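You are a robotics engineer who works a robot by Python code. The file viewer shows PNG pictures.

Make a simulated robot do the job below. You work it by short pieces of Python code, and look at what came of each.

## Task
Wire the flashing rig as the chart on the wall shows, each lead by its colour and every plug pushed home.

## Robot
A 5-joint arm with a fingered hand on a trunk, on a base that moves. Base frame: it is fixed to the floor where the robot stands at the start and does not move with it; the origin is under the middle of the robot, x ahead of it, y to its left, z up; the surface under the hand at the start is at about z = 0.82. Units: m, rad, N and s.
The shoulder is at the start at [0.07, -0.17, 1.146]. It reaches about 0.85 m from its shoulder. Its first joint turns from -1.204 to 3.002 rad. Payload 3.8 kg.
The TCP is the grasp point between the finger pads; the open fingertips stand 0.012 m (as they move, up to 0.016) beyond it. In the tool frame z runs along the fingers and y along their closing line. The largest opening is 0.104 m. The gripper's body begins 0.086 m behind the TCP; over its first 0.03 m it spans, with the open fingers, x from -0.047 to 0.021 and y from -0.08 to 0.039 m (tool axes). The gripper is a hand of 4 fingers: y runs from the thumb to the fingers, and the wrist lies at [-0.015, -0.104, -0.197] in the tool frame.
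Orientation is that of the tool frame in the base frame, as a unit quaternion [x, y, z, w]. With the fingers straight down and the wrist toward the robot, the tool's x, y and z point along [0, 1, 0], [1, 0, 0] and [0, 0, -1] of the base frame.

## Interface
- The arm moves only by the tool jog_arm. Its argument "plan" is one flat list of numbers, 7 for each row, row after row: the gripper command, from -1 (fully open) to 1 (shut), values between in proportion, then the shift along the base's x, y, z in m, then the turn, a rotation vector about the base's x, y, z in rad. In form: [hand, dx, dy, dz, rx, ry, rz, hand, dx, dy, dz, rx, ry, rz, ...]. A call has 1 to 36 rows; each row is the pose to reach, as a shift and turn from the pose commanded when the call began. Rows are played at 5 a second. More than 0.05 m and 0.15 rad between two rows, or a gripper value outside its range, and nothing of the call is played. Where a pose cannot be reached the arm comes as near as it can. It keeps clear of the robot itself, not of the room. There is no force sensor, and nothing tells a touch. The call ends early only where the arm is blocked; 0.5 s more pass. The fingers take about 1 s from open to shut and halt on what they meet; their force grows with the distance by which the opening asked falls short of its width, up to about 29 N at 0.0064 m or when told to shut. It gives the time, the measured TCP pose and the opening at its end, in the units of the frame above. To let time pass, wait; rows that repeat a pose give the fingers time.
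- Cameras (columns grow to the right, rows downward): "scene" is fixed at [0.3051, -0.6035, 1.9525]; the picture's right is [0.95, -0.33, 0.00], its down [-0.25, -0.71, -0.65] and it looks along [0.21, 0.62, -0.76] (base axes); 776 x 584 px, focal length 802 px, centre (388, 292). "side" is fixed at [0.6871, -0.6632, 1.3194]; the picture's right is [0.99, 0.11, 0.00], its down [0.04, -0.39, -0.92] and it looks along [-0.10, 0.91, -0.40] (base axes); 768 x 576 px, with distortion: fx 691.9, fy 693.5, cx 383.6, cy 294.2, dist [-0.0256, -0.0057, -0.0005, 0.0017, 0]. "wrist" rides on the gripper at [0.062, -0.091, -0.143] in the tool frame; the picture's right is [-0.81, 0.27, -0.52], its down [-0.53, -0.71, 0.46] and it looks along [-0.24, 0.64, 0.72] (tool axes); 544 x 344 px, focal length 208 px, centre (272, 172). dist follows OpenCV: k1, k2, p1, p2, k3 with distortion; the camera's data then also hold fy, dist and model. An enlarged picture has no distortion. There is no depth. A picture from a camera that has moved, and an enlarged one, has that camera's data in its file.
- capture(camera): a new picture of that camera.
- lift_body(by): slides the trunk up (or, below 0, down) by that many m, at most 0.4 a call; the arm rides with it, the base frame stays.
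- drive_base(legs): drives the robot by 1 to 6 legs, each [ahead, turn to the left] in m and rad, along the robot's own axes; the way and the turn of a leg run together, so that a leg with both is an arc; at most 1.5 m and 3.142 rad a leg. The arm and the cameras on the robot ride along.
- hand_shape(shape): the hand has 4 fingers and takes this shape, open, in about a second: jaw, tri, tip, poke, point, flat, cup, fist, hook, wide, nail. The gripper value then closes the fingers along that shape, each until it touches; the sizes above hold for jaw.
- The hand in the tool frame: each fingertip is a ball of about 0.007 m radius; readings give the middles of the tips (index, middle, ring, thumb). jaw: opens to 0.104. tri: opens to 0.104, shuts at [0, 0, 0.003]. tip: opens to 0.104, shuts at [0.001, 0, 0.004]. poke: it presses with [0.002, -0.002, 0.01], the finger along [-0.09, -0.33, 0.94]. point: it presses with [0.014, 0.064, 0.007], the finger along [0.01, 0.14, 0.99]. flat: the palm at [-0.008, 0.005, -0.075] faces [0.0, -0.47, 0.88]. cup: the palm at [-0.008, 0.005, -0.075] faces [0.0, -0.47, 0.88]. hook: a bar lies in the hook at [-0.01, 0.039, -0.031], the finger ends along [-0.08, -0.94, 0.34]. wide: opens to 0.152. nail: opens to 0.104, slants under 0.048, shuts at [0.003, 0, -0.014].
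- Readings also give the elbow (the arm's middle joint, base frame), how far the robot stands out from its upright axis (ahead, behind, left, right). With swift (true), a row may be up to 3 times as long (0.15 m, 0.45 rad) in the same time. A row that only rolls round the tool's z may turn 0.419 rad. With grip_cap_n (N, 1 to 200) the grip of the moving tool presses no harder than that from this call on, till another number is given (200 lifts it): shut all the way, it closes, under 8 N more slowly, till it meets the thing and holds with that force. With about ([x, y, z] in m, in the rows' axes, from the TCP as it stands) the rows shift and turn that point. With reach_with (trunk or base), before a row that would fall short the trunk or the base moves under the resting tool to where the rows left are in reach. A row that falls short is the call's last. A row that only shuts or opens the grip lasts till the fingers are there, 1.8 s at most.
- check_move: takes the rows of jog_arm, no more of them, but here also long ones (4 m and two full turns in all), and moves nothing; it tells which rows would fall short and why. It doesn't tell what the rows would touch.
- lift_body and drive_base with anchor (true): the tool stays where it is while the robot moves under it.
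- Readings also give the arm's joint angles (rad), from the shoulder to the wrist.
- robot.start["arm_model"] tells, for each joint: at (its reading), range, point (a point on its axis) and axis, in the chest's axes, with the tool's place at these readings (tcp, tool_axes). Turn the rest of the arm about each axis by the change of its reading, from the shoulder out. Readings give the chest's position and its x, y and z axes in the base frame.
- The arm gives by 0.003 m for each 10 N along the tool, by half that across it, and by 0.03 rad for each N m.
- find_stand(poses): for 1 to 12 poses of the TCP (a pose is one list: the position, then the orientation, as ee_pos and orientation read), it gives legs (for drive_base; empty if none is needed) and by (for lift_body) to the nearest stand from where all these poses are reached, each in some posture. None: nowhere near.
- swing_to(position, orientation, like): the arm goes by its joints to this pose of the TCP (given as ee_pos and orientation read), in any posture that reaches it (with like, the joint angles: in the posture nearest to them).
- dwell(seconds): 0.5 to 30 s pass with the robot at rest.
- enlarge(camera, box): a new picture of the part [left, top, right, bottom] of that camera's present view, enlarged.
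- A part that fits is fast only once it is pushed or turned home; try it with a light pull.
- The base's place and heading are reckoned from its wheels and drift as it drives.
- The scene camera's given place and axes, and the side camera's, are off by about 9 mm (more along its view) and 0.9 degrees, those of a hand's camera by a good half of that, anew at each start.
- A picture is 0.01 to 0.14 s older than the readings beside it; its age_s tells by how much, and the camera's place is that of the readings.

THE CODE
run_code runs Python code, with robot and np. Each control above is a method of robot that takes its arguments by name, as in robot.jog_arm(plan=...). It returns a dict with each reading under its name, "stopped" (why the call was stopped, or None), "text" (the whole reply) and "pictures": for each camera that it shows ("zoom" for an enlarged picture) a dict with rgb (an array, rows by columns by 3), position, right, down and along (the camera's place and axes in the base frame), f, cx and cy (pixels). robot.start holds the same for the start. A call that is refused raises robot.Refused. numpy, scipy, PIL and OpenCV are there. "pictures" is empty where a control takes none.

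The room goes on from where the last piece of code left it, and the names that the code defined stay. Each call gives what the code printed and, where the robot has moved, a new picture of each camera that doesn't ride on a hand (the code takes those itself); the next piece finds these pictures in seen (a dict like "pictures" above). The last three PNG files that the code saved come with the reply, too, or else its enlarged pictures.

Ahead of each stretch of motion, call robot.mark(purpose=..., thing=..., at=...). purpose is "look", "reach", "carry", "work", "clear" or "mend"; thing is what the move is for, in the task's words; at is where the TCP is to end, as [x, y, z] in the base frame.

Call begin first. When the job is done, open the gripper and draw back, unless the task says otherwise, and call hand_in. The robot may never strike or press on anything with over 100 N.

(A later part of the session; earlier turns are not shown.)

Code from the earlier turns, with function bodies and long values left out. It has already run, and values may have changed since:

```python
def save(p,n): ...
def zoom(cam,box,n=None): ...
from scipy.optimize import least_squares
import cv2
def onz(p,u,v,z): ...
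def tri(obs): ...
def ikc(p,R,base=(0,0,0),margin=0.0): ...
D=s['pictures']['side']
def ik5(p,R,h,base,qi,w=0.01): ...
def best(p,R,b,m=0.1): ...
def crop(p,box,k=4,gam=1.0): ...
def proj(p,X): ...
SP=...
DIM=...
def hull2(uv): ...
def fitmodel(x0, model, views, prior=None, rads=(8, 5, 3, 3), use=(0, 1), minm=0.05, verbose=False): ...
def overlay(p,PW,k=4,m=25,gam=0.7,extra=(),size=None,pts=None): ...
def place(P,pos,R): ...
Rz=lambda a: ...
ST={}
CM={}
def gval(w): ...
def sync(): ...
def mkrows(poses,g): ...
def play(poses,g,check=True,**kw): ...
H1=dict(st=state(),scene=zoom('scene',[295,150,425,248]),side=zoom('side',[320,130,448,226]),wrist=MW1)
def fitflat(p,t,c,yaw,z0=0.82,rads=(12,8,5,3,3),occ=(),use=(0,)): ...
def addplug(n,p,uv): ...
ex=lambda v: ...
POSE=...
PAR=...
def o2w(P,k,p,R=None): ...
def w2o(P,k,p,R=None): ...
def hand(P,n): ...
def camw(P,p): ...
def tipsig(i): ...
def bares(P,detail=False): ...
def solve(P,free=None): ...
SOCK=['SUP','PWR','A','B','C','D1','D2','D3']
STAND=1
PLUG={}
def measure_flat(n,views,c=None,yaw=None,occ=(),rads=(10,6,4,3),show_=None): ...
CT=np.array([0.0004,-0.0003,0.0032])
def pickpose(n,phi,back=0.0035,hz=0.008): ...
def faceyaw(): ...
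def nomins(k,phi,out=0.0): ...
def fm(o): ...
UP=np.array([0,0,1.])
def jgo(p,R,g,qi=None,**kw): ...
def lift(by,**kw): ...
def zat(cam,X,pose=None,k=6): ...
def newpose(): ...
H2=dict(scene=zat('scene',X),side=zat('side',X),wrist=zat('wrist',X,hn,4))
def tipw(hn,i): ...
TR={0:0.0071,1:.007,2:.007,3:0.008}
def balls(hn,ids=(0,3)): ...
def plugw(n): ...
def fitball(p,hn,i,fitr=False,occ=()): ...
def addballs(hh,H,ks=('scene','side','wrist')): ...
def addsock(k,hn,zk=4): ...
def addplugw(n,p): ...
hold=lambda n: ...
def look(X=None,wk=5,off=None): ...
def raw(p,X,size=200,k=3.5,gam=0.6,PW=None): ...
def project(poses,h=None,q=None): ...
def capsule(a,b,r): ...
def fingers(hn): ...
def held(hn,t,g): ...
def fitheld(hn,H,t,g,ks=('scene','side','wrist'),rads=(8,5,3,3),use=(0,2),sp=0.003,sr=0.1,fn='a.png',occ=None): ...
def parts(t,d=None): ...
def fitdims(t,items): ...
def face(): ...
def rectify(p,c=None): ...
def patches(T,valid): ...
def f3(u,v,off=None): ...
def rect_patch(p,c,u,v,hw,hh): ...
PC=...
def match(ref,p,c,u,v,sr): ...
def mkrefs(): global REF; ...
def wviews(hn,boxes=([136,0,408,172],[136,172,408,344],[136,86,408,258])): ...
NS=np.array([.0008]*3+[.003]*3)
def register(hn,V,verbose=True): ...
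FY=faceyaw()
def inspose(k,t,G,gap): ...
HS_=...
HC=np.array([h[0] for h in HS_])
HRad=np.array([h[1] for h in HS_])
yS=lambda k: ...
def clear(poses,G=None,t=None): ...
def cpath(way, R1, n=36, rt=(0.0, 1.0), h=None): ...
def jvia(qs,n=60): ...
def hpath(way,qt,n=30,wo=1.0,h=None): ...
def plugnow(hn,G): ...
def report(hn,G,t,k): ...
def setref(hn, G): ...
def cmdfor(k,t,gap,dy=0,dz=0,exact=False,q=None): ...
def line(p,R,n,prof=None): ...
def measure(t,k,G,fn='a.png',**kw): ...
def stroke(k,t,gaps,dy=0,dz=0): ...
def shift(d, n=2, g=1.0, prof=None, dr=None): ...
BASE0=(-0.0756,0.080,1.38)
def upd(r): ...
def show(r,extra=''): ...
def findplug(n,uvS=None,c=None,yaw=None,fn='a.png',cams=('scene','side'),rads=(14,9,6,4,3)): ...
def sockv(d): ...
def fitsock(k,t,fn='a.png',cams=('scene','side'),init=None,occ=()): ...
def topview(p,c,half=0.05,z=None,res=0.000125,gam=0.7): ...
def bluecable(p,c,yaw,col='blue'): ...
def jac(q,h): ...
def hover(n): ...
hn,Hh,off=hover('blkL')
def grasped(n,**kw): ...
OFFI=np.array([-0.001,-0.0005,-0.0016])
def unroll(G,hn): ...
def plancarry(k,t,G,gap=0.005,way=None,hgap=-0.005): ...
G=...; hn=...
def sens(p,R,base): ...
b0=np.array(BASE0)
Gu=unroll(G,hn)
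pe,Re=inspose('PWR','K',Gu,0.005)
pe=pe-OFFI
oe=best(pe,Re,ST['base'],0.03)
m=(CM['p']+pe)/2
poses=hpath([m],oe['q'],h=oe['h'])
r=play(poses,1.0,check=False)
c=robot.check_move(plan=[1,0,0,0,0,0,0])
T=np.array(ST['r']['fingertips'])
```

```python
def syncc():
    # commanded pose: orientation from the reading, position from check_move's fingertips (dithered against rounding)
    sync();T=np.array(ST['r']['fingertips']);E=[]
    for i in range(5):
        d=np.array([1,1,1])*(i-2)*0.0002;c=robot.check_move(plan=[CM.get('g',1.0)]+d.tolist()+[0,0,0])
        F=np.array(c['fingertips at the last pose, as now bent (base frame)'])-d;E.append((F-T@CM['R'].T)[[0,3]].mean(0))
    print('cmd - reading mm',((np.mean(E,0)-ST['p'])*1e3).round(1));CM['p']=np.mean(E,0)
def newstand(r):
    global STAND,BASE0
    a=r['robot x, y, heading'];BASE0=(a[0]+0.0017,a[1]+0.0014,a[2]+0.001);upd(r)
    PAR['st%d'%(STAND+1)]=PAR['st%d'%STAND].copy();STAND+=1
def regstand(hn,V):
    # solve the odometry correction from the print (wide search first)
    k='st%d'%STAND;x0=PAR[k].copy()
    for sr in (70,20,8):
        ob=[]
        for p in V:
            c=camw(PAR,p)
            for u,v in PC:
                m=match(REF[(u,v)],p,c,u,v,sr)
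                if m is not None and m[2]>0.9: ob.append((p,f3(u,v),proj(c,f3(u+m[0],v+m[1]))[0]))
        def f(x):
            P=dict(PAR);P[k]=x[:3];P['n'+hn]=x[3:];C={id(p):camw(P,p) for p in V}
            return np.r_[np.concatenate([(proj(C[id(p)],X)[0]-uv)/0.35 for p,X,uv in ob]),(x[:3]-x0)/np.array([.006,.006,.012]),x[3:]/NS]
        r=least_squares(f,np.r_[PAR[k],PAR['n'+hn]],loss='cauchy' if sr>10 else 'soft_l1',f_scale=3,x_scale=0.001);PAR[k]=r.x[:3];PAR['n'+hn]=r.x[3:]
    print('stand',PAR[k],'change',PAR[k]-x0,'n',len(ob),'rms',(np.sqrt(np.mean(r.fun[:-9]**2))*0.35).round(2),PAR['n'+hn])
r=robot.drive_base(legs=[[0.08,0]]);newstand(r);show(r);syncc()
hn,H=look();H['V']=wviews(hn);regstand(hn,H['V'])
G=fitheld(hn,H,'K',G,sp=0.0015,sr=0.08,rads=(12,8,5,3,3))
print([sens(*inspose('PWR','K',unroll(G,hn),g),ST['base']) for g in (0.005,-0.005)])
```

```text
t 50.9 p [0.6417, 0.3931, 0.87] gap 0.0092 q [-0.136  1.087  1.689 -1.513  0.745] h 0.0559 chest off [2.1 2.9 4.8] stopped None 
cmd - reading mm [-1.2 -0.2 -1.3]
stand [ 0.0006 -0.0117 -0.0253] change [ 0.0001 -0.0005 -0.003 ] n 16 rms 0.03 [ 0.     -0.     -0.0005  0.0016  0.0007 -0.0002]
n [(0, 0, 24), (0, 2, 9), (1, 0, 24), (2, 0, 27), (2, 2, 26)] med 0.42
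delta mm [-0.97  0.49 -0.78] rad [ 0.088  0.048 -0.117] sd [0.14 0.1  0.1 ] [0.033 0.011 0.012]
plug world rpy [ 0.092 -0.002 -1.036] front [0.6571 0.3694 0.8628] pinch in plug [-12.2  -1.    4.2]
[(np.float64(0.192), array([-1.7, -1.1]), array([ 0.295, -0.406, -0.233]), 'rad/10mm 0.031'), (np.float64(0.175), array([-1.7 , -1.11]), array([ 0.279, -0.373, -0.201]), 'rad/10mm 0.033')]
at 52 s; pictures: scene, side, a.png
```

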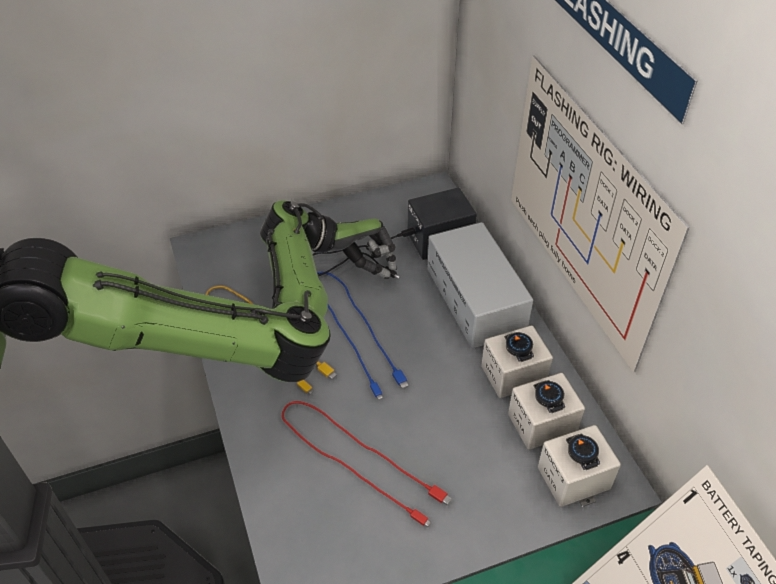

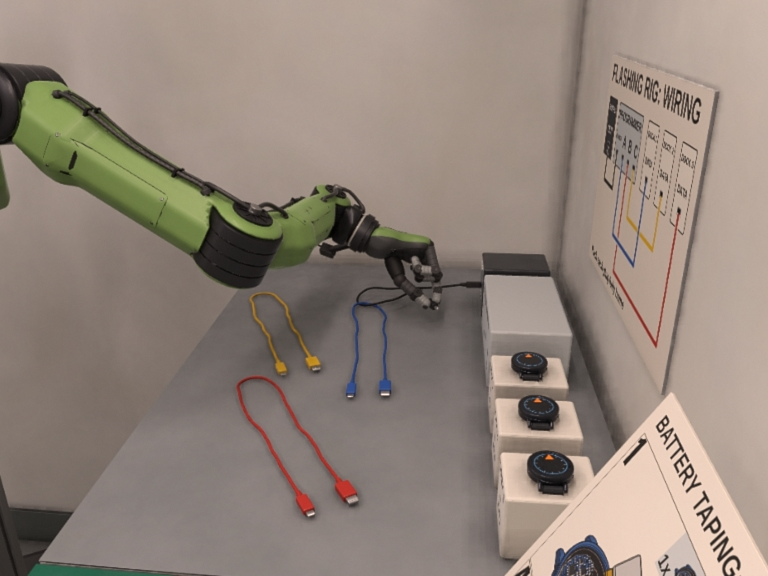

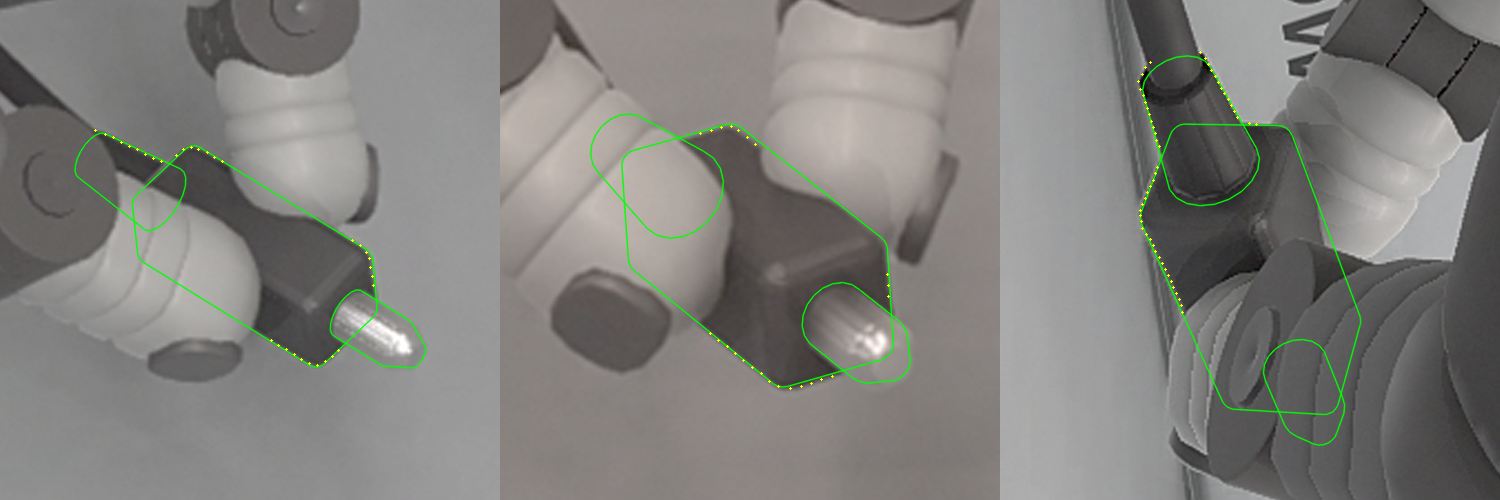

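```python
BASE0=ST['braw'];ST['base']=BASE0
def unroll(G,hn=None):
    y=G[1].T@np.array([0,1.,0]);return G[0],G[1]@ex([np.arctan2(y[2],y[1]),0,0])
OFFI=np.array([-0.0005,0,-0.001])
Gu=unroll(G);pe,Re=inspose('PWR','K',Gu,0.004);pe=pe-OFFI;om=best(*inspose('PWR','K',Gu,-0.004),ST['base'],0.03);print(fm(om),clear([inspose('PWR','K',Gu,-0.0115)]))
robot.mark(purpose='carry',thing='black lead second plug to POWER',at=pe.tolist())
lift(om['h']-ST['h'])
qt,e,er=ik5(pe,Re,ST['h'],ST['base'],om['q']);print(qt,er)
m=(CM['p']+pe)/2;m[0]-=0.004;m[2]-=0.012
poses=hpath([m],qt);cl=clear(poses,G,'K');print(hpath.step,cl)
assert cl[0][0]>0.002
play(poses,1.0)
hn,H,G=measure('K','PWR',G,sp=0.0015,sr=0.08,rads=(12,8,5,3,3))
```

```text
([-0.57, 1.29, 1.2, 0.01, 0.55], 0.142) ((np.float64(0.0003), 0, 1, 1), (np.float64(0.0416), 0, 1))
t 53.2 p [0.6418, 0.392, 0.9549] gap 0.0095 q [-0.136  1.087  1.691 -1.515  0.745] h 0.1407 chest off [-1.5  0.1  0. ] stopped None err mm [ 1.3 -0.9  0.1] rot [-0.0008 -0.0051 -0.0046]
[-0.6308  1.3445  1.2435 -0.0253  0.6192] [-0.0303  0.0215 -0.0024]
0.09634447528653248 ((np.float64(0.0036), 11, 19, 1), (np.float64(0.0424), 11, 19))
t 56.5 p [0.7006, 0.3876, 0.8738] gap 0.0079 q [-0.623  1.337  1.234 -0.021  0.614] h 0.1417 chest off [-1.6 -0.7  0. ] stopped None err mm [ 0.5 -2.2  1.3] rot [ 0.0064 -0.0011 -0.004 ]
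register H18 9 u range 262 1421 rms px 0.06 dp mm [ 0.45  1.54 -0.06] dr [-0.0026 -0.0013 -0.0002]
n [(0, 0, 3), (1, 0, 31), (1, 2, 16), (2, 0, 19), (2, 2, 20)] med 0.8
delta mm [-3.32 -0.22  0.79] rad [-0.013 -0.011  0.148] sd [0.26 0.32 0.3 ] [0.077 0.011 0.016]
plug world rpy [-0.099  0.024  0.166] front [0.7183 0.3775 0.8674] pinch in plug [-9.1 -1.3  3.4]
>> tip along -6.10 left 2.04 up 2.55 | front along -15.50 left 0.71 up 2.78 | rpy [-0.099  0.024  0.141]
hand-cmd mm [ 1.  -0.6  1.2] [ 0.0038 -0.0024 -0.0042]
at 58 s; pictures: scene, side, a.png
```

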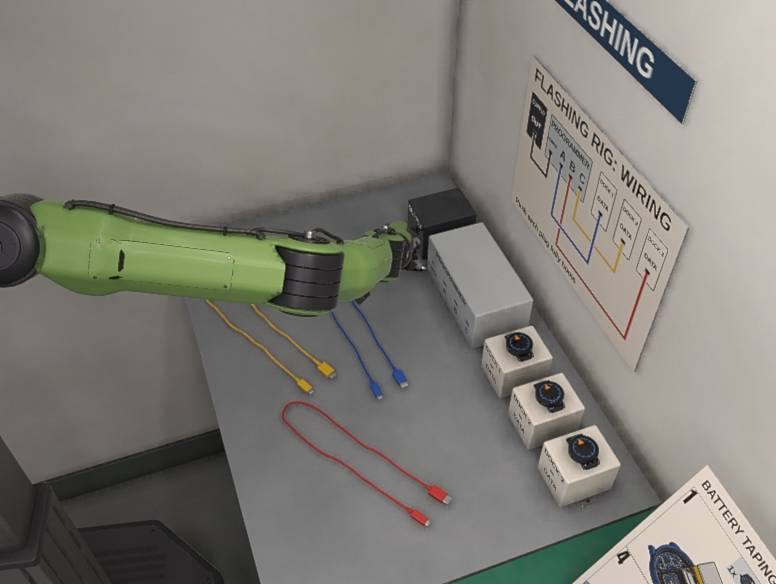

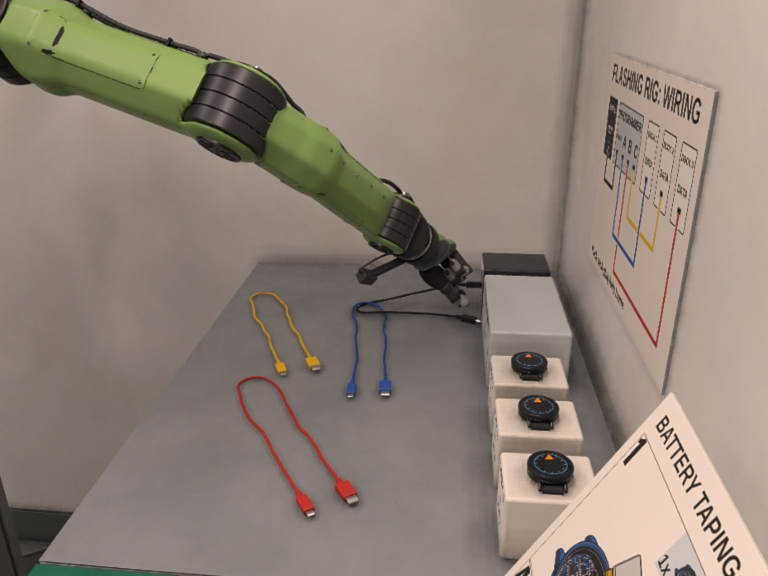

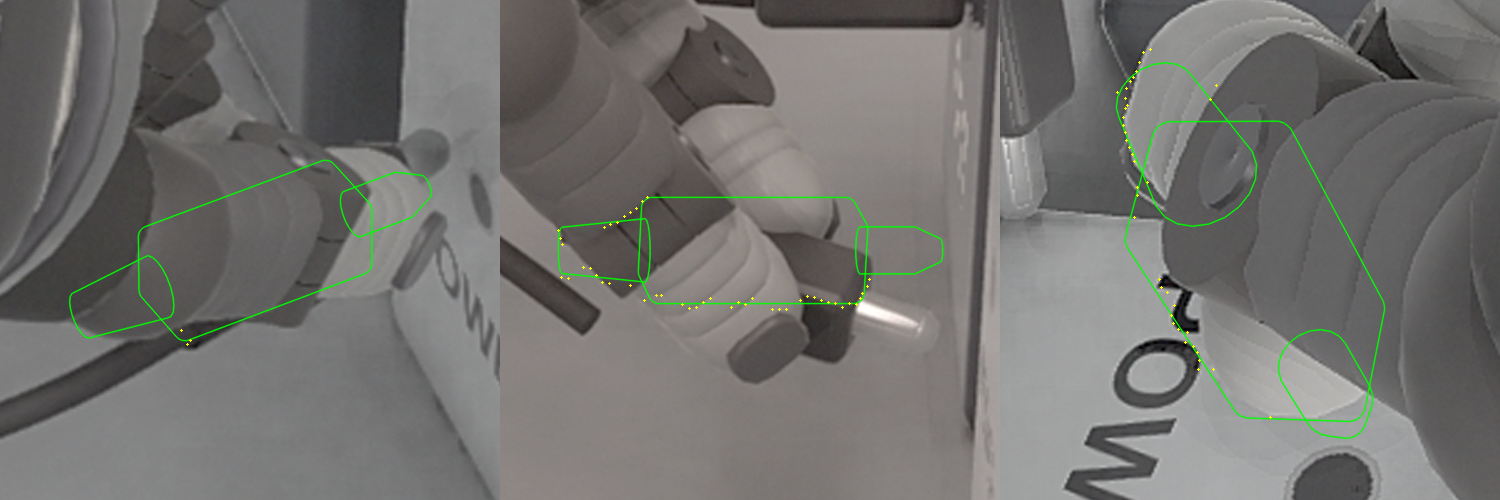

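```python
r=robot.check_move(plan=[1,0,0,0,0,0,0])
save(zoom('side',[340,240,510,368]),'a.png');save(zoom('scene',[310,200,480,328]),'b.png')
W=robot.capture(camera='wrist');print(W['text']);save(crop(W['pictures']['wrist'],[0,0,544,344],2,0.7),'c.png')
```

```text
taken
at 58 s; pictures: scene, side, a.png, b.png, c.png
```

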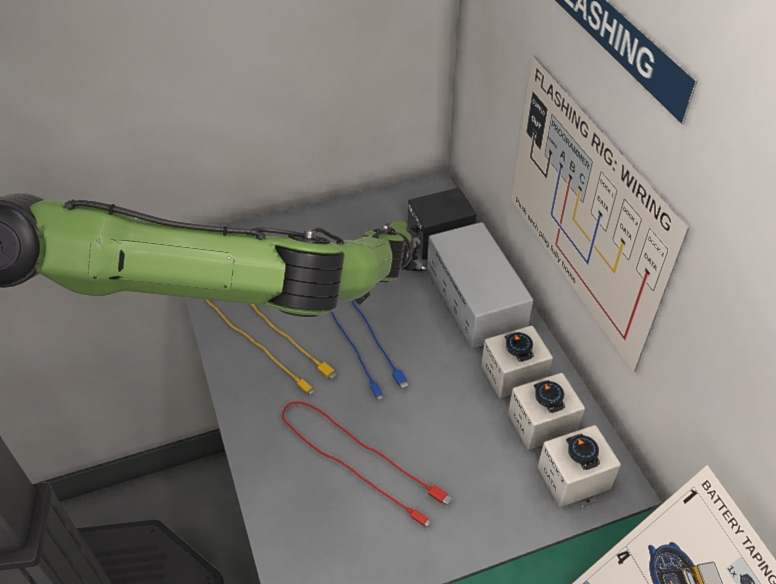

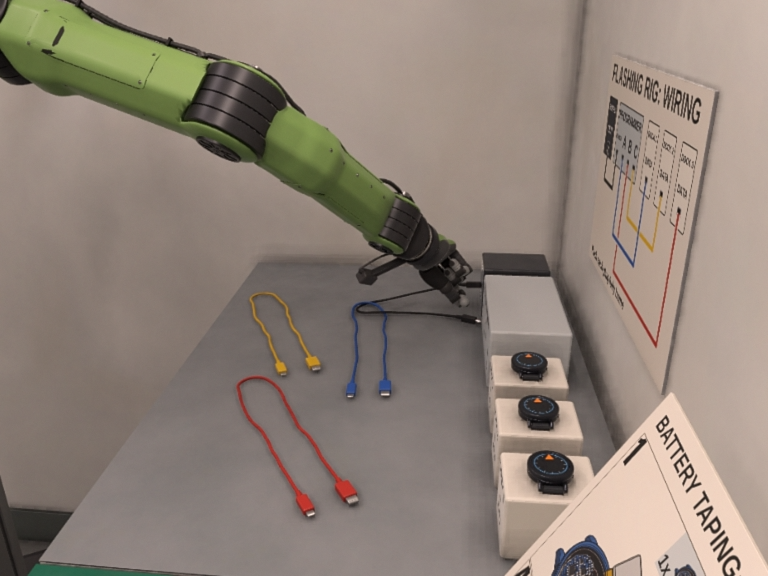

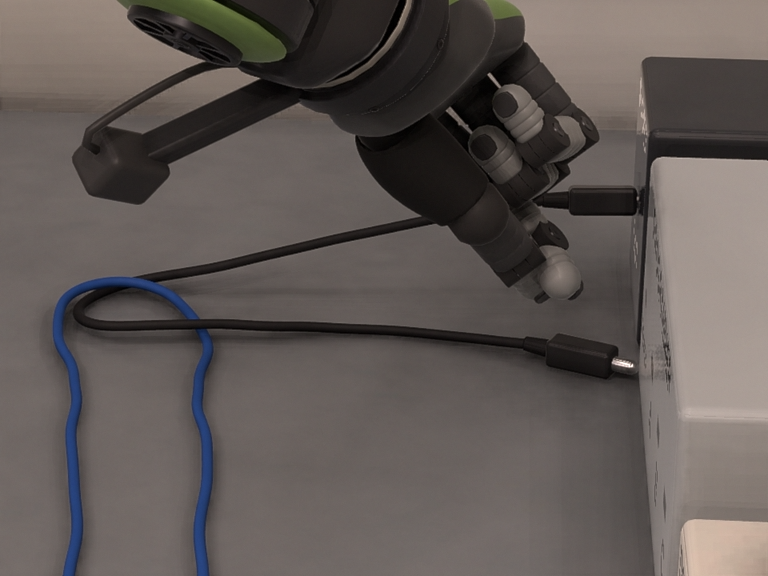

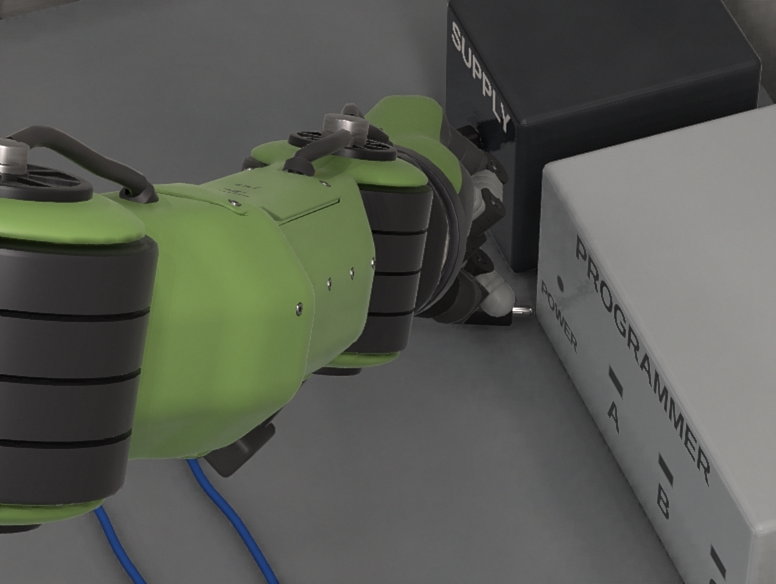

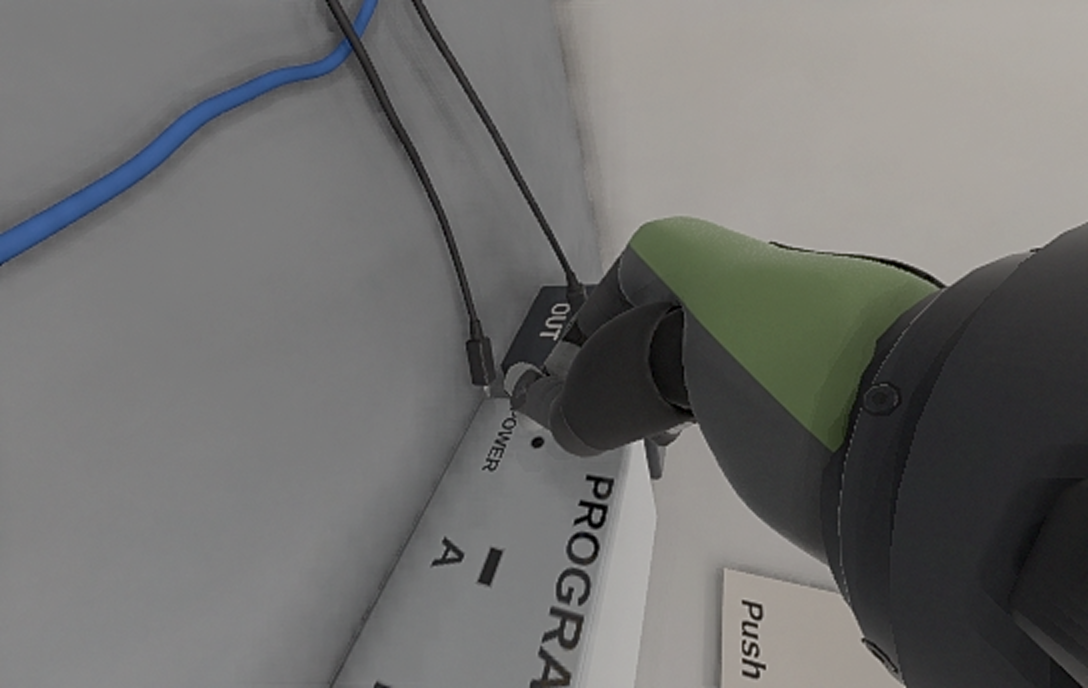

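```python
hn=newpose();Vw=wviews(hn,([120,0,392,172],[120,172,392,344]));register(hn,Vw)
Dc=camw(PAR,dict(cam='side',f=691.9,fy=693.5,cx=383.6,cy=294.2,dist=D['dist']))
a=onz(Dc,340+546*170/768,240+350*170/768,0.825);b=onz(Dc,340+613*170/768,240+360*170/768,0.825);c=(a+b)/2;yaw=np.arctan2(*(b-a)[[1,0]]);print(c,yaw)
V=[zat('side',c),zat('wrist',c,hn,5)];C=[camw(PAR,v) for v in V];P=[v+[DIM['K']['L']/2,0,0] for v in parts('K')]
def model(x,i): return C[i],place(P,x[:3],Rz(x[5])@ex([x[3],x[4],0])),()
x0=np.r_[c[:2],0.8249,0,0,yaw];x=fitmodel(x0,model,V,prior=lambda x:(x-x0)/np.array([.005,.005,.0005,.2,.05,.2]),rads=(16,10,6,4,3),use=(0,2),minm=0.03);print(x)
save(np.hstack([overlay(C[i],model(x,i)[1],gam=0.55) for i in range(2)]),'a.png')
PLUG['blkL']=(np.r_[x[:2],0.8249],x[5])
for phi in (0.62,0.68,0.74): 
    pk,Rk=pickpose('blkL',phi);print(phi,pk,fm(best(pk,Rk,ST['base'],0.03)),clear([(pk,Rk)]),sens(*nomins('PWR',phi),ST['base']))
print(ST['h'],CM['p'])
```

```text
register H19 9 u range 262 1421 rms px 0.06 dp mm [ 0.45  1.54 -0.06] dr [-0.0026 -0.0013 -0.0002]
[0.7116 0.4111 0.825 ] -0.23543599407746596
[ 0.7129  0.4103  0.8246  0.0549 -0.0176 -0.4204]
0.62 [0.7008 0.4265 0.8306] None ((np.float64(0.0006), 0, 9, 0), (np.float64(0.0004), 0, 1)) (np.float64(0.119), array([-1.  , -0.88]), array([ 0.105, -0.104, -0.005]), 'rad/10mm 0.068')
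0.68 [0.7007 0.4265 0.8305] None ((np.float64(0.0034), 0, 9, 0), (np.float64(0.0004), 0, 1)) (np.float64(0.125), array([-1.05, -1.  ]), array([ 0.162, -0.132,  0.016]), 'rad/10mm 0.050')
0.74 [0.7005 0.4266 0.8304] ([0.06, 0.81, 0.94, -0.47, 0.12], 0.192) ((np.float64(0.0062), 0, 9, 0), (np.float64(0.0004), 0, 1)) (np.float64(0.135), array([-1.19, -1.2 ]), array([ 0.252, -0.208,  0.03 ]), 'rad/10mm 0.036')
0.14170000000000016 [0.7001 0.3898 0.8725]
at 58 s; pictures: a.png
```

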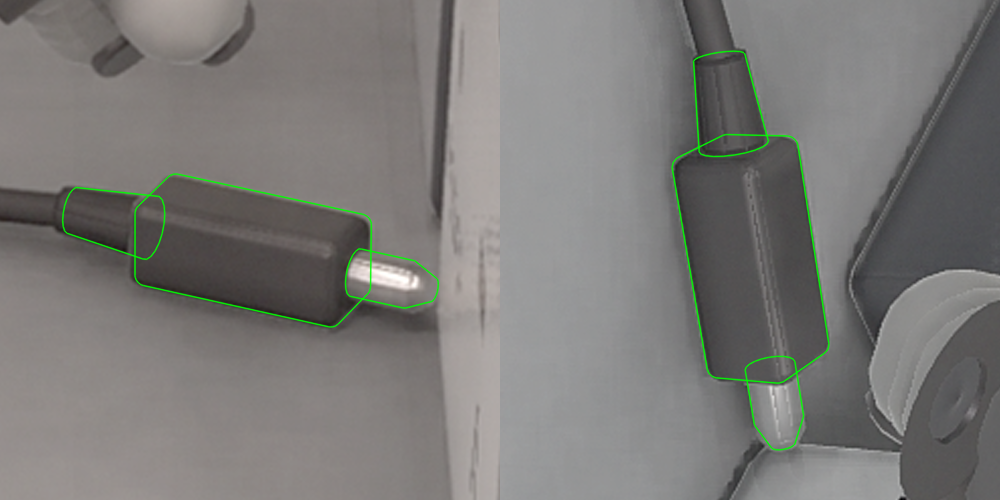

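```python
for phi in (0.7,0.72,0.74,0.77,0.8,0.84):
    pk,Rk=pickpose('blkL',phi);print(phi,[fm(o) for o in ikc(pk,Rk,ST['base'],0.02)],clear([(pk,Rk)])[0],sens(*nomins('PWR',phi),ST['base']))
    q,e,er=ik5(pk,Rk,0.1417,ST['base'],np.array([-0.2,1.0,1.0,-0.3,0.3]));print('     at present h',q.round(2),(Rz(-PLUG['blkL'][1])@er).round(3))
```

```text
0.7 [([0.22, 0.73, 0.61, -0.26, 0.01], 0.237), ([1.64, 0.95, 1.16, -1.85, -1.02], -0.45)] (np.float64(0.0043), 0, 9, 0) (np.float64(0.128), array([-1.08, -1.06]), array([ 0.187, -0.15 ,  0.022]), 'rad/10mm 0.045')
     at present h [-0.07  0.92  1.17 -0.61  0.29] [ 0.046 -0.06  -0.017]
0.72 [([0.12, 0.77, 0.81, -0.39, 0.08], 0.213), ([1.62, 0.95, 1.18, -1.85, -1.02], -0.451)] (np.float64(0.0052), 0, 9, 0) (np.float64(0.131), array([-1.12, -1.13]), array([ 0.217, -0.175,  0.027]), 'rad/10mm 0.040')
     at present h [-0.07  0.92  1.17 -0.62  0.27] [ 0.036 -0.048 -0.014]
0.74 [([0.06, 0.81, 0.94, -0.47, 0.12], 0.192), ([1.61, 0.96, 1.19, -1.85, -1.03], -0.452)] (np.float64(0.0062), 0, 9, 0) (np.float64(0.135), array([-1.19, -1.2 ]), array([ 0.252, -0.208,  0.03 ]), 'rad/10mm 0.036')
     at present h [-0.06  0.91  1.17 -0.63  0.25] [ 0.027 -0.036 -0.011]
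0.77 [([0.01, 0.86, 1.05, -0.56, 0.16], 0.164), ([1.59, 0.96, 1.22, -1.84, -1.03], -0.454)] (np.float64(0.0076), 0, 9, 0) (np.float64(0.142), array([-1.33, -1.34]), array([ 0.318, -0.282,  0.028]), 'rad/10mm 0.031')
     at present h [-0.06  0.91  1.17 -0.63  0.23] [ 0.012 -0.017 -0.005]
0.8 [([1.57, 0.96, 1.25, -1.83, -1.04], -0.455)] (np.float64(0.0089), 0, 9, 0) (np.float64(0.153), array([-1.56, -1.52]), array([ 0.407, -0.402,  0.008]), 'rad/10mm 0.027')
     at present h [-0.05  0.91  1.17 -0.64  0.21] [-0.001  0.002  0.001]
0.84 [([1.54, 0.97, 1.28, -1.82, -1.05], -0.457), ([-0.11, 0.98, 1.29, -0.73, 0.26], 0.11)] (np.float64(0.0097), 0, 0, 0) (np.float64(0.174), array([-2.12, -1.81]), array([ 0.572, -0.689, -0.092]), 'rad/10mm 0.024')
     at present h [-0.05  0.9   1.17 -0.65  0.18] [-0.019  0.028  0.009]
at 58 s; pictures: none, as the robot has not moved
```

```python
DONE={'SUP':'K'}
def clearplugs(poses):
    best_=(1,)
    for j,(p,R) in enumerate(poses):
        pw,Rw=o2w(PAR,STAND,p,R);C=pw+HC@Rw.T
        for k,t in DONE.items():
            L=(C-PAR['X'+k])@Rz(FY);d1=np.linalg.norm(np.maximum(np.abs(L-[-0.0127,0,0])-[0.0127,DIM[t]['W']/2,DIM[t]['H']/2+(0.002 if t=='K' else 0)],0),axis=1)
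            d2=np.linalg.norm(np.maximum(np.abs(L-[-0.04,0,0])-[0.02,0,0],0),axis=1)-0.004;d=np.minimum(d1,d2)-HRad
            if d.min()<best_[0]: best_=(round(float(d.min()),4),j,int(d.argmin()),k)
    return best_
PHI=0.795;pk,Rk=pickpose('blkL',PHI,hz=0.008,back=0.004)
qt,e,er=ik5(pk+0.014*UP,Rk,ST['h'],ST['base'],np.array([-0.05,0.91,1.17,-0.64,0.21]));print(er)
m=(CM['p']+pk+0.014*UP)/2+[-0.004,0,0.003]
poses=hpath([m],qt);print(len(poses),clear(poses),clearplugs(poses+[(pk,Rk)]),hpath.step)
assert clearplugs(poses+[(pk,Rk)])[0]>0.002 and clear(poses)[0][0]>0.002
robot.mark(purpose='mend',thing='black lead second plug',at=pk.tolist())
play(poses,gval(0.02))
hn,Hh,off=hover('blkL');print('to go',(pk-CM['p']-off)*1e3)
```

```text
[ 0.0033 -0.015  -0.0034]
7 ((np.float64(0.0098), 6, 9, 0), (np.float64(0.0143), 6, 1)) (-0.0043, 6, 4, 'SUP') 0.024469048333537968
Traceback (most recent call last):
  File "code71", line 16, in <module>
    assert clearplugs(poses+[(pk,Rk)])[0]>0.002 and clear(poses)[0][0]>0.002
           ^^^^^^^^^^^^^^^^^^^^^^^^^^^^^^^^^^^^^^^^^^^^^^^^^^^^^^^^^^^^^^^^^
AssertionError
at 58 s; pictures: none, as the robot has not moved
```

```python
def handover(p,hn,k=1.6):
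    c=camw(PAR,p);hp,hR=hand(PAR,hn);im=cv2.resize((255*(p['rgb']/255.)**0.6).astype(np.uint8),None,fx=k,fy=k,interpolation=cv2.INTER_CUBIC)
    for j in range(14):
        u=proj(c,hp+hR@HC[j]+HRad[j]*SP);q=(u[hull2(u)]+0.5)*k;cv2.polylines(im,[q.astype(np.int32)],True,(0,255,0),1,cv2.LINE_AA);cv2.putText(im,str(j),tuple(int(v) for v in q.mean(0)),0,0.5,(255,255,0),1)
    return im
save(handover(Hh['side'],'H15')[:600,300:950],'a.png');save(handover(H1['side'],'H1')[100:850,200:950],'b.png');save(handover(Hh['V'][2],'H15',2),'c.png')
```

```text
at 58 s; pictures: a.png, b.png, c.png
```

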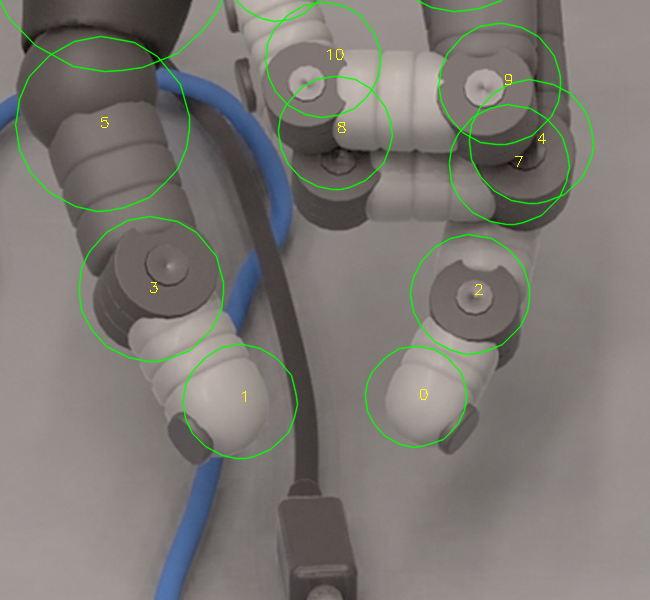

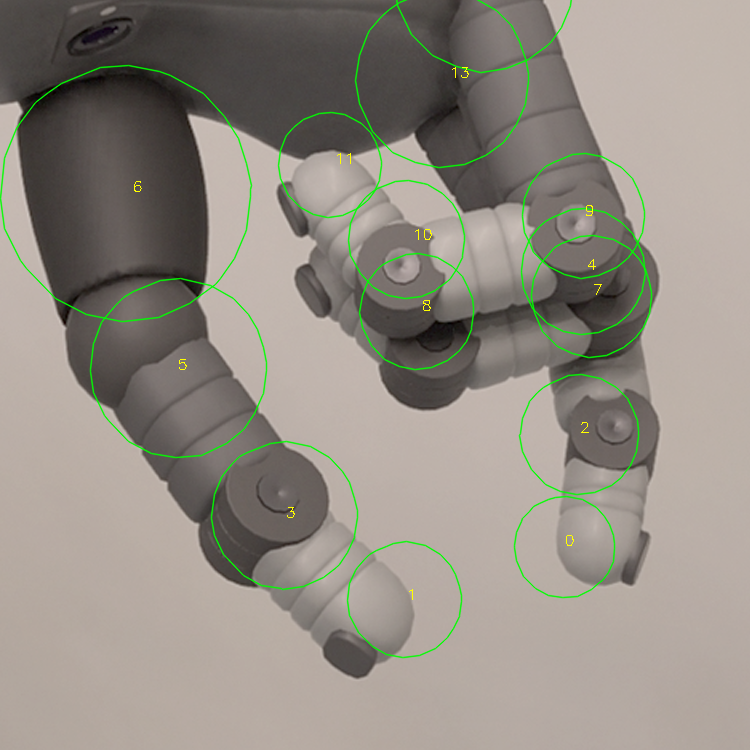

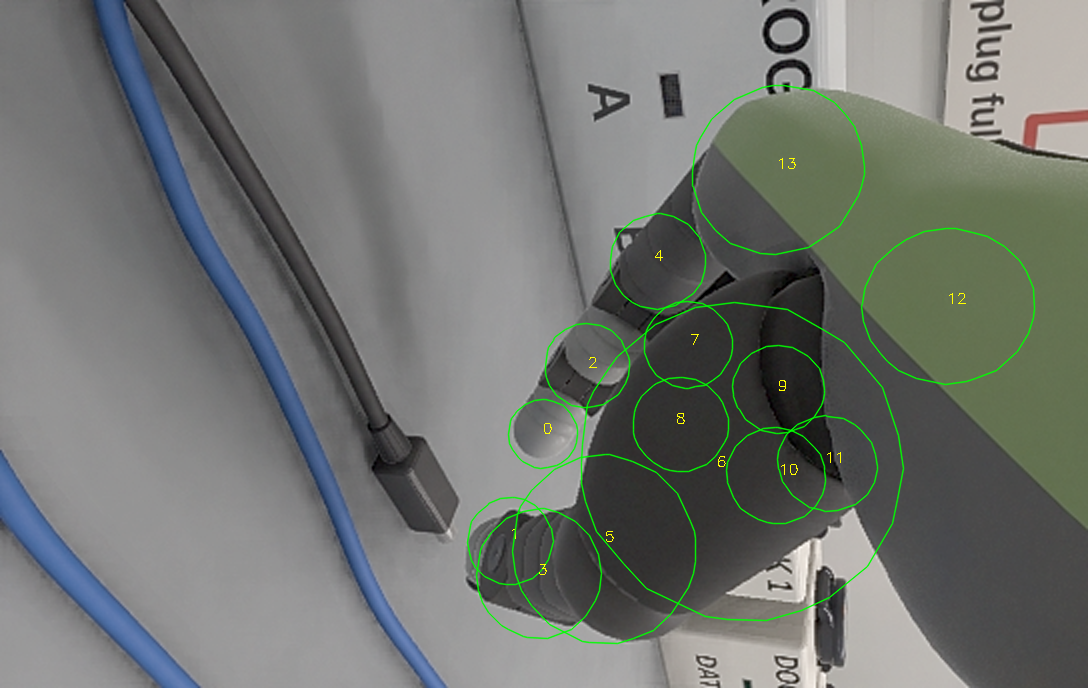

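```python
HS_[4]=((0.004,0.030,-0.029),.009);HS_[7]=((-0.011,0.032,-0.026),.0095);HS_[8]=((-0.009,0.003,-0.028),.009);HS_[5]=((0.004,-0.037,-0.048),.012)
HS_.append(((0.006,0.031,-0.047),.009));HS_.append(((-0.011,0.031,-0.05),.009))
HC=np.array([h[0] for h in HS_]);HRad=np.array([h[1] for h in HS_])
ph=pk+0.012*UP-0.005*Rk[:,1]
qt,e,er=ik5(ph,Rk,ST['h'],ST['base'],np.array([-0.05,0.91,1.17,-0.64,0.21]));print(er)
m=(CM['p']+ph)/2+[-0.004,-0.002,0.0]
poses=hpath([m],qt);cp=clearplugs(poses+[((ph+pk)/2,Rk),(pk,Rk)]);print(len(poses),clear(poses),cp,hpath.step)
assert cp[0]>0.001 and clear(poses)[0][0]>0.002
robot.mark(purpose='mend',thing='black lead second plug',at=pk.tolist())
play(poses,gval(0.019))
hn,Hh,off=hover('blkL');print('to go',(pk-CM['p']-off)*1e3)
```

```text
[ 0.0028 -0.0118 -0.0024]
7 ((np.float64(0.0118), 6, 9, 0), (np.float64(0.0123), 6, 1)) (-0.0002, 8, 19, 'SUP') 0.024213299647601605
Traceback (most recent call last):
  File "code73", line 9, in <module>
    assert cp[0]>0.001 and clear(poses)[0][0]>0.002
           ^^^^^^^^^^^^^^^^^^^^^^^^^^^^^^^^^^^^^^^^
AssertionError
at 58 s; pictures: none, as the robot has not moved
```

```python
robot.mark(purpose='mend',thing='black lead second plug',at=pk.tolist())
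play(poses,gval(0.019))
hn,Hh,off=hover('blkL');print('to go',(pk-CM['p']-off)*1e3)
save(raw(Hh['side'],PLUG['blkL'][0]+[-0.01,0,0.02],400,2),'b.png')
```

```text
t 59.7 p [0.6984, 0.4228, 0.8427] gap 0.0186 q [-0.091  0.941  1.223 -0.674  0.255] h 0.1417 chest off [-1.7 -0.3  0. ] stopped None err mm [0.4 0.6 0.4] rot [ 0.0018  0.0001 -0.0038]
register H20 4 u range 1035 1341 rms px 0.05 dp mm [ 0.16  1.67 -0.26] dr [-0.0012  0.0004  0.0006]
hand-cmd mm [0.6 2.2 0.2] [ 0.0006  0.0005 -0.0032] [[-0.0008, 0.0166, 0.0037], [-0.0004, -0.0175, 0.0021]]
to go [  1.3516   2.3713 -12.1766]
at 60 s; pictures: scene, side, a.png, b.png
```

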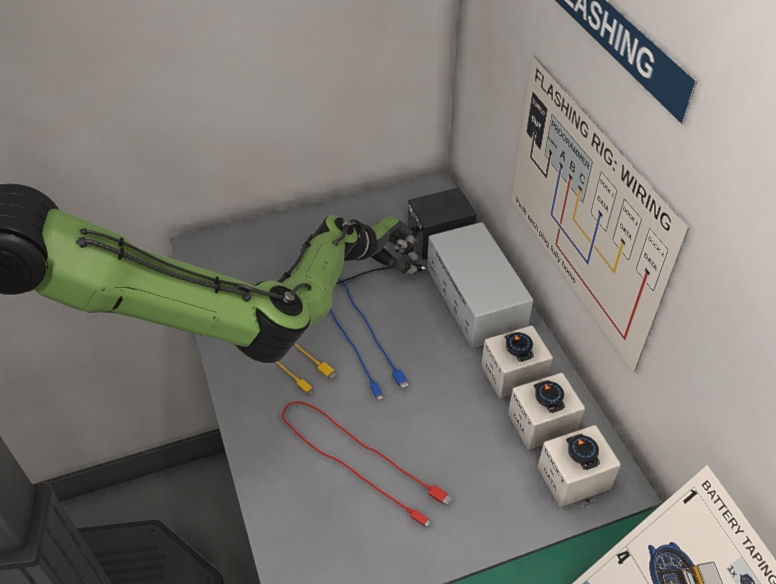

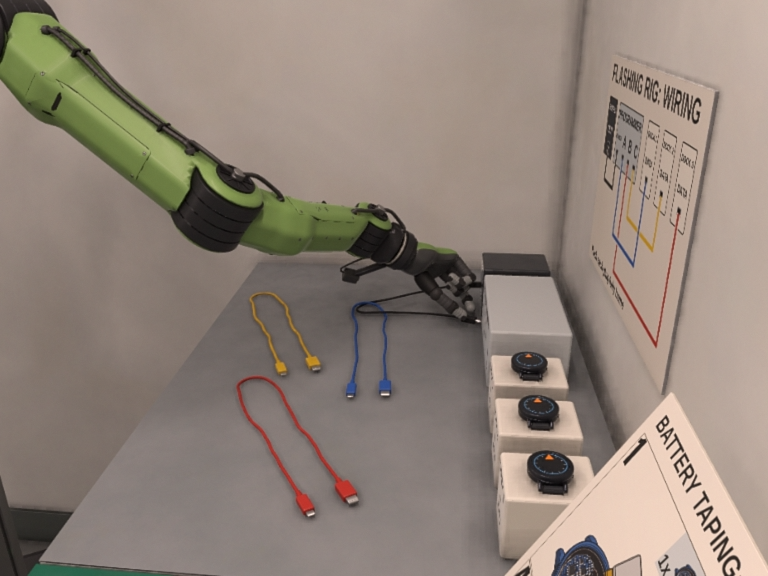

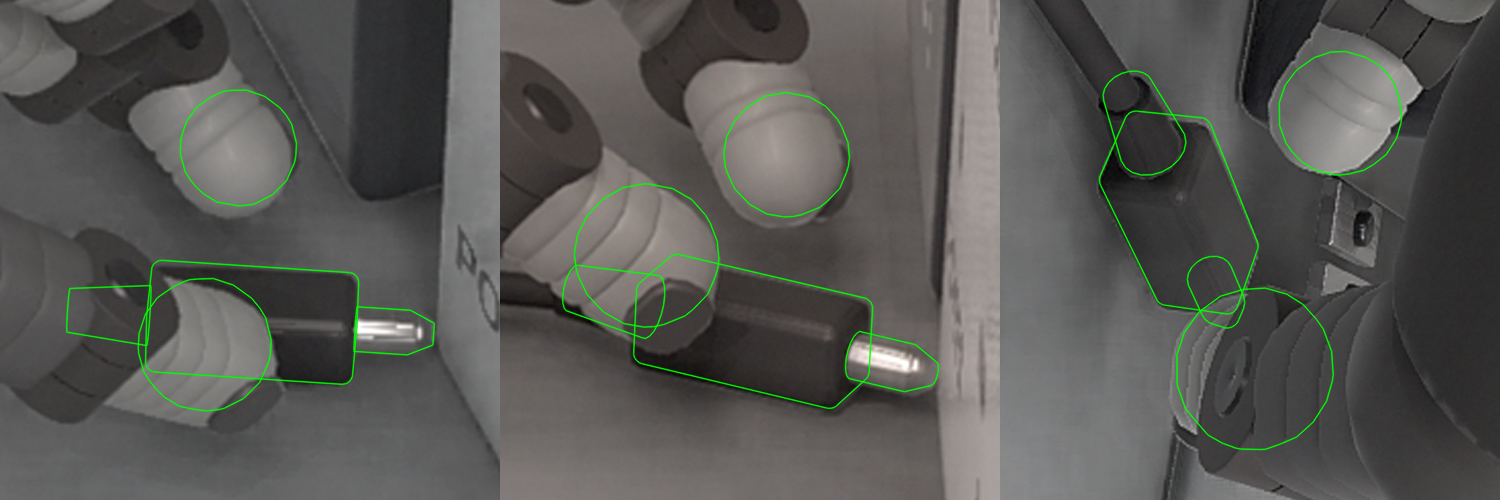

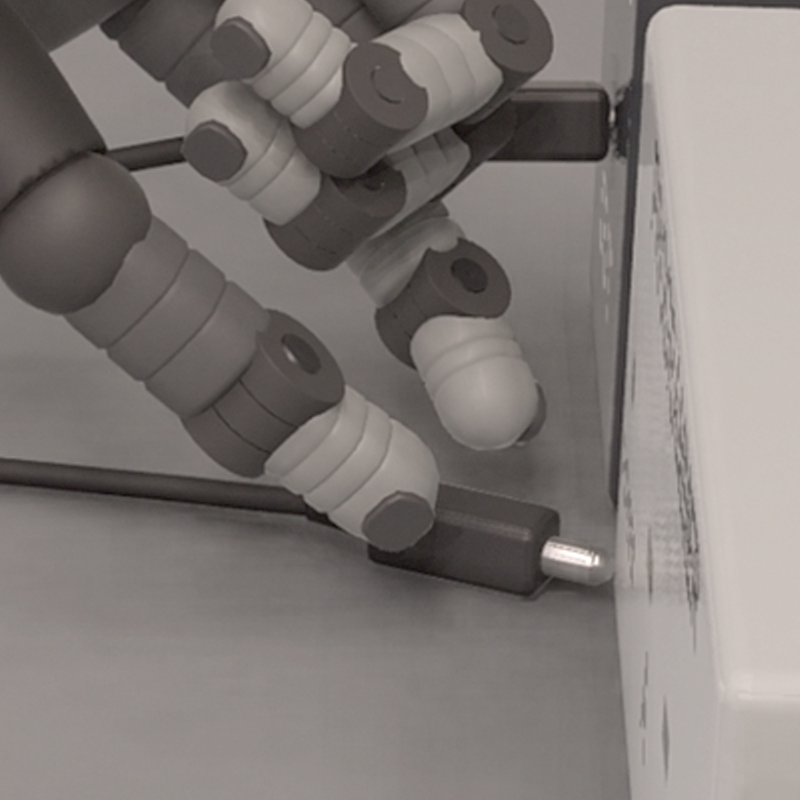

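```python
def tripballs(hn,H):
    out={};ims=[];hp,hR=hand(PAR,hn)
    for i in (0,3):
        ob=[]
        for k in ('scene','side','wrist'):
            if k=='wrist' and i==3: continue
            for it in range(2):
                uv,x,im=fitball(H[k],hn,i)
            ob.append((camw(PAR,H[k]),*uv));ims.append(cv2.resize(im,(280,280)))
        X,res=tri(ob);out[i]=X;print(i,'height of ball bottom mm',((X[2]-PAR['z0'][0]-TR[i])*1e3).round(2),'tool',(hR.T@(X-hp)*1e3).round(1),res)
    return out,np.hstack(ims)
POSE[hn]['tips'][0]=[0.001,0.0163,0.0038];POSE[hn]['tips'][3]=[0.0008,-0.0178,0.0033]
B,im=tripballs(hn,Hh);save(im,'a.png')
for hh,HH in (('H2',H2),('H1',H1)): tripballs(hh,HH)
```

```text
0 height of ball bottom mm 12.54 tool [ 0.5 15.9  4. ] [0.0002, 0.0001, 0.0002]
3 height of ball bottom mm 12.61 tool [ -0.2 -18.6   3. ] [0.0001, 0.0001]
0 height of ball bottom mm 22.36 tool [ 0.3 19.1  4. ] [0.0001, 0.0005, 0.0004]
3 height of ball bottom mm 21.37 tool [  0.6 -19.8   3.9] [0.0001, 0.0001]
0 height of ball bottom mm 218.98 tool [ 0.5 19.6  4. ] [0.0001, 0.0001, 0.0002]
3 height of ball bottom mm 209.73 tool [  1.4 -20.7   2.8] [0.0001, 0.0001]
at 60 s; pictures: a.png
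```

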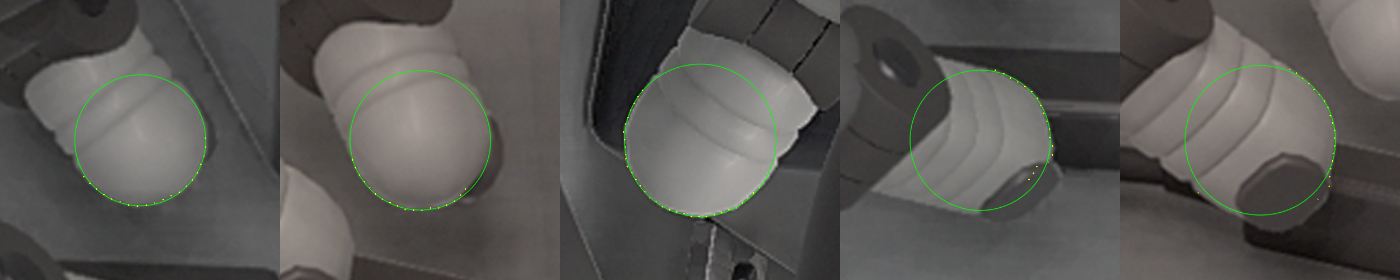

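```python
CT=np.array([0.0005,-0.0006,0.0036])
tgt=pk-off+0.0004*Rk[:,1];tgt[2]=CM['p'][2]-0.0129
ps=project(line(tgt,Rk,3,[0.35,0.8,1.0]));ps+=ps[-1:]*2
play(ps,[gval(0.019)]*3+[gval(0.012),1.0],grip_cap_n=10);print(ST['r']['fingertips'])
hn,Hg,G=grasped('blkL')
```

```text
t 61.7 p [0.6988, 0.4244, 0.8312] gap 0.0142 q [-0.049  0.906  1.159 -0.635  0.213] h 0.142 chest off [-2.2  0.4  0. ] stopped None err mm [-0.7 -0.6  1.8] rot [ 0.0061 -0.0001 -0.0041]
[[0.0008, 0.0104, 0.003], [-0.0075, -0.0035, -0.0545], [-0.025, -0.0075, -0.0618], [-0.0002, -0.0118, 0.0017]]
register H21 4 u range 950 1197 rms px 0.07 dp mm [ 0.94  2.74 -0.65] dr [-0.0012  0.0009  0.0013]
n [(0, 0, 27), (1, 0, 28), (2, 0, 21), (2, 2, 17)] med 0.34
delta mm [-0.98  0.01  0.02] rad [-0.04   0.016  0.031] sd [0.15 0.17 0.14] [0.035 0.013 0.017]
plug world rpy [-0.039  0.016 -0.39 ] front [0.7238 0.4061 0.8247] pinch in plug [-15.8  -0.3   2.7]
plug height 4.994384729196333
at 62 s; pictures: scene, side, a.png, b.png
```

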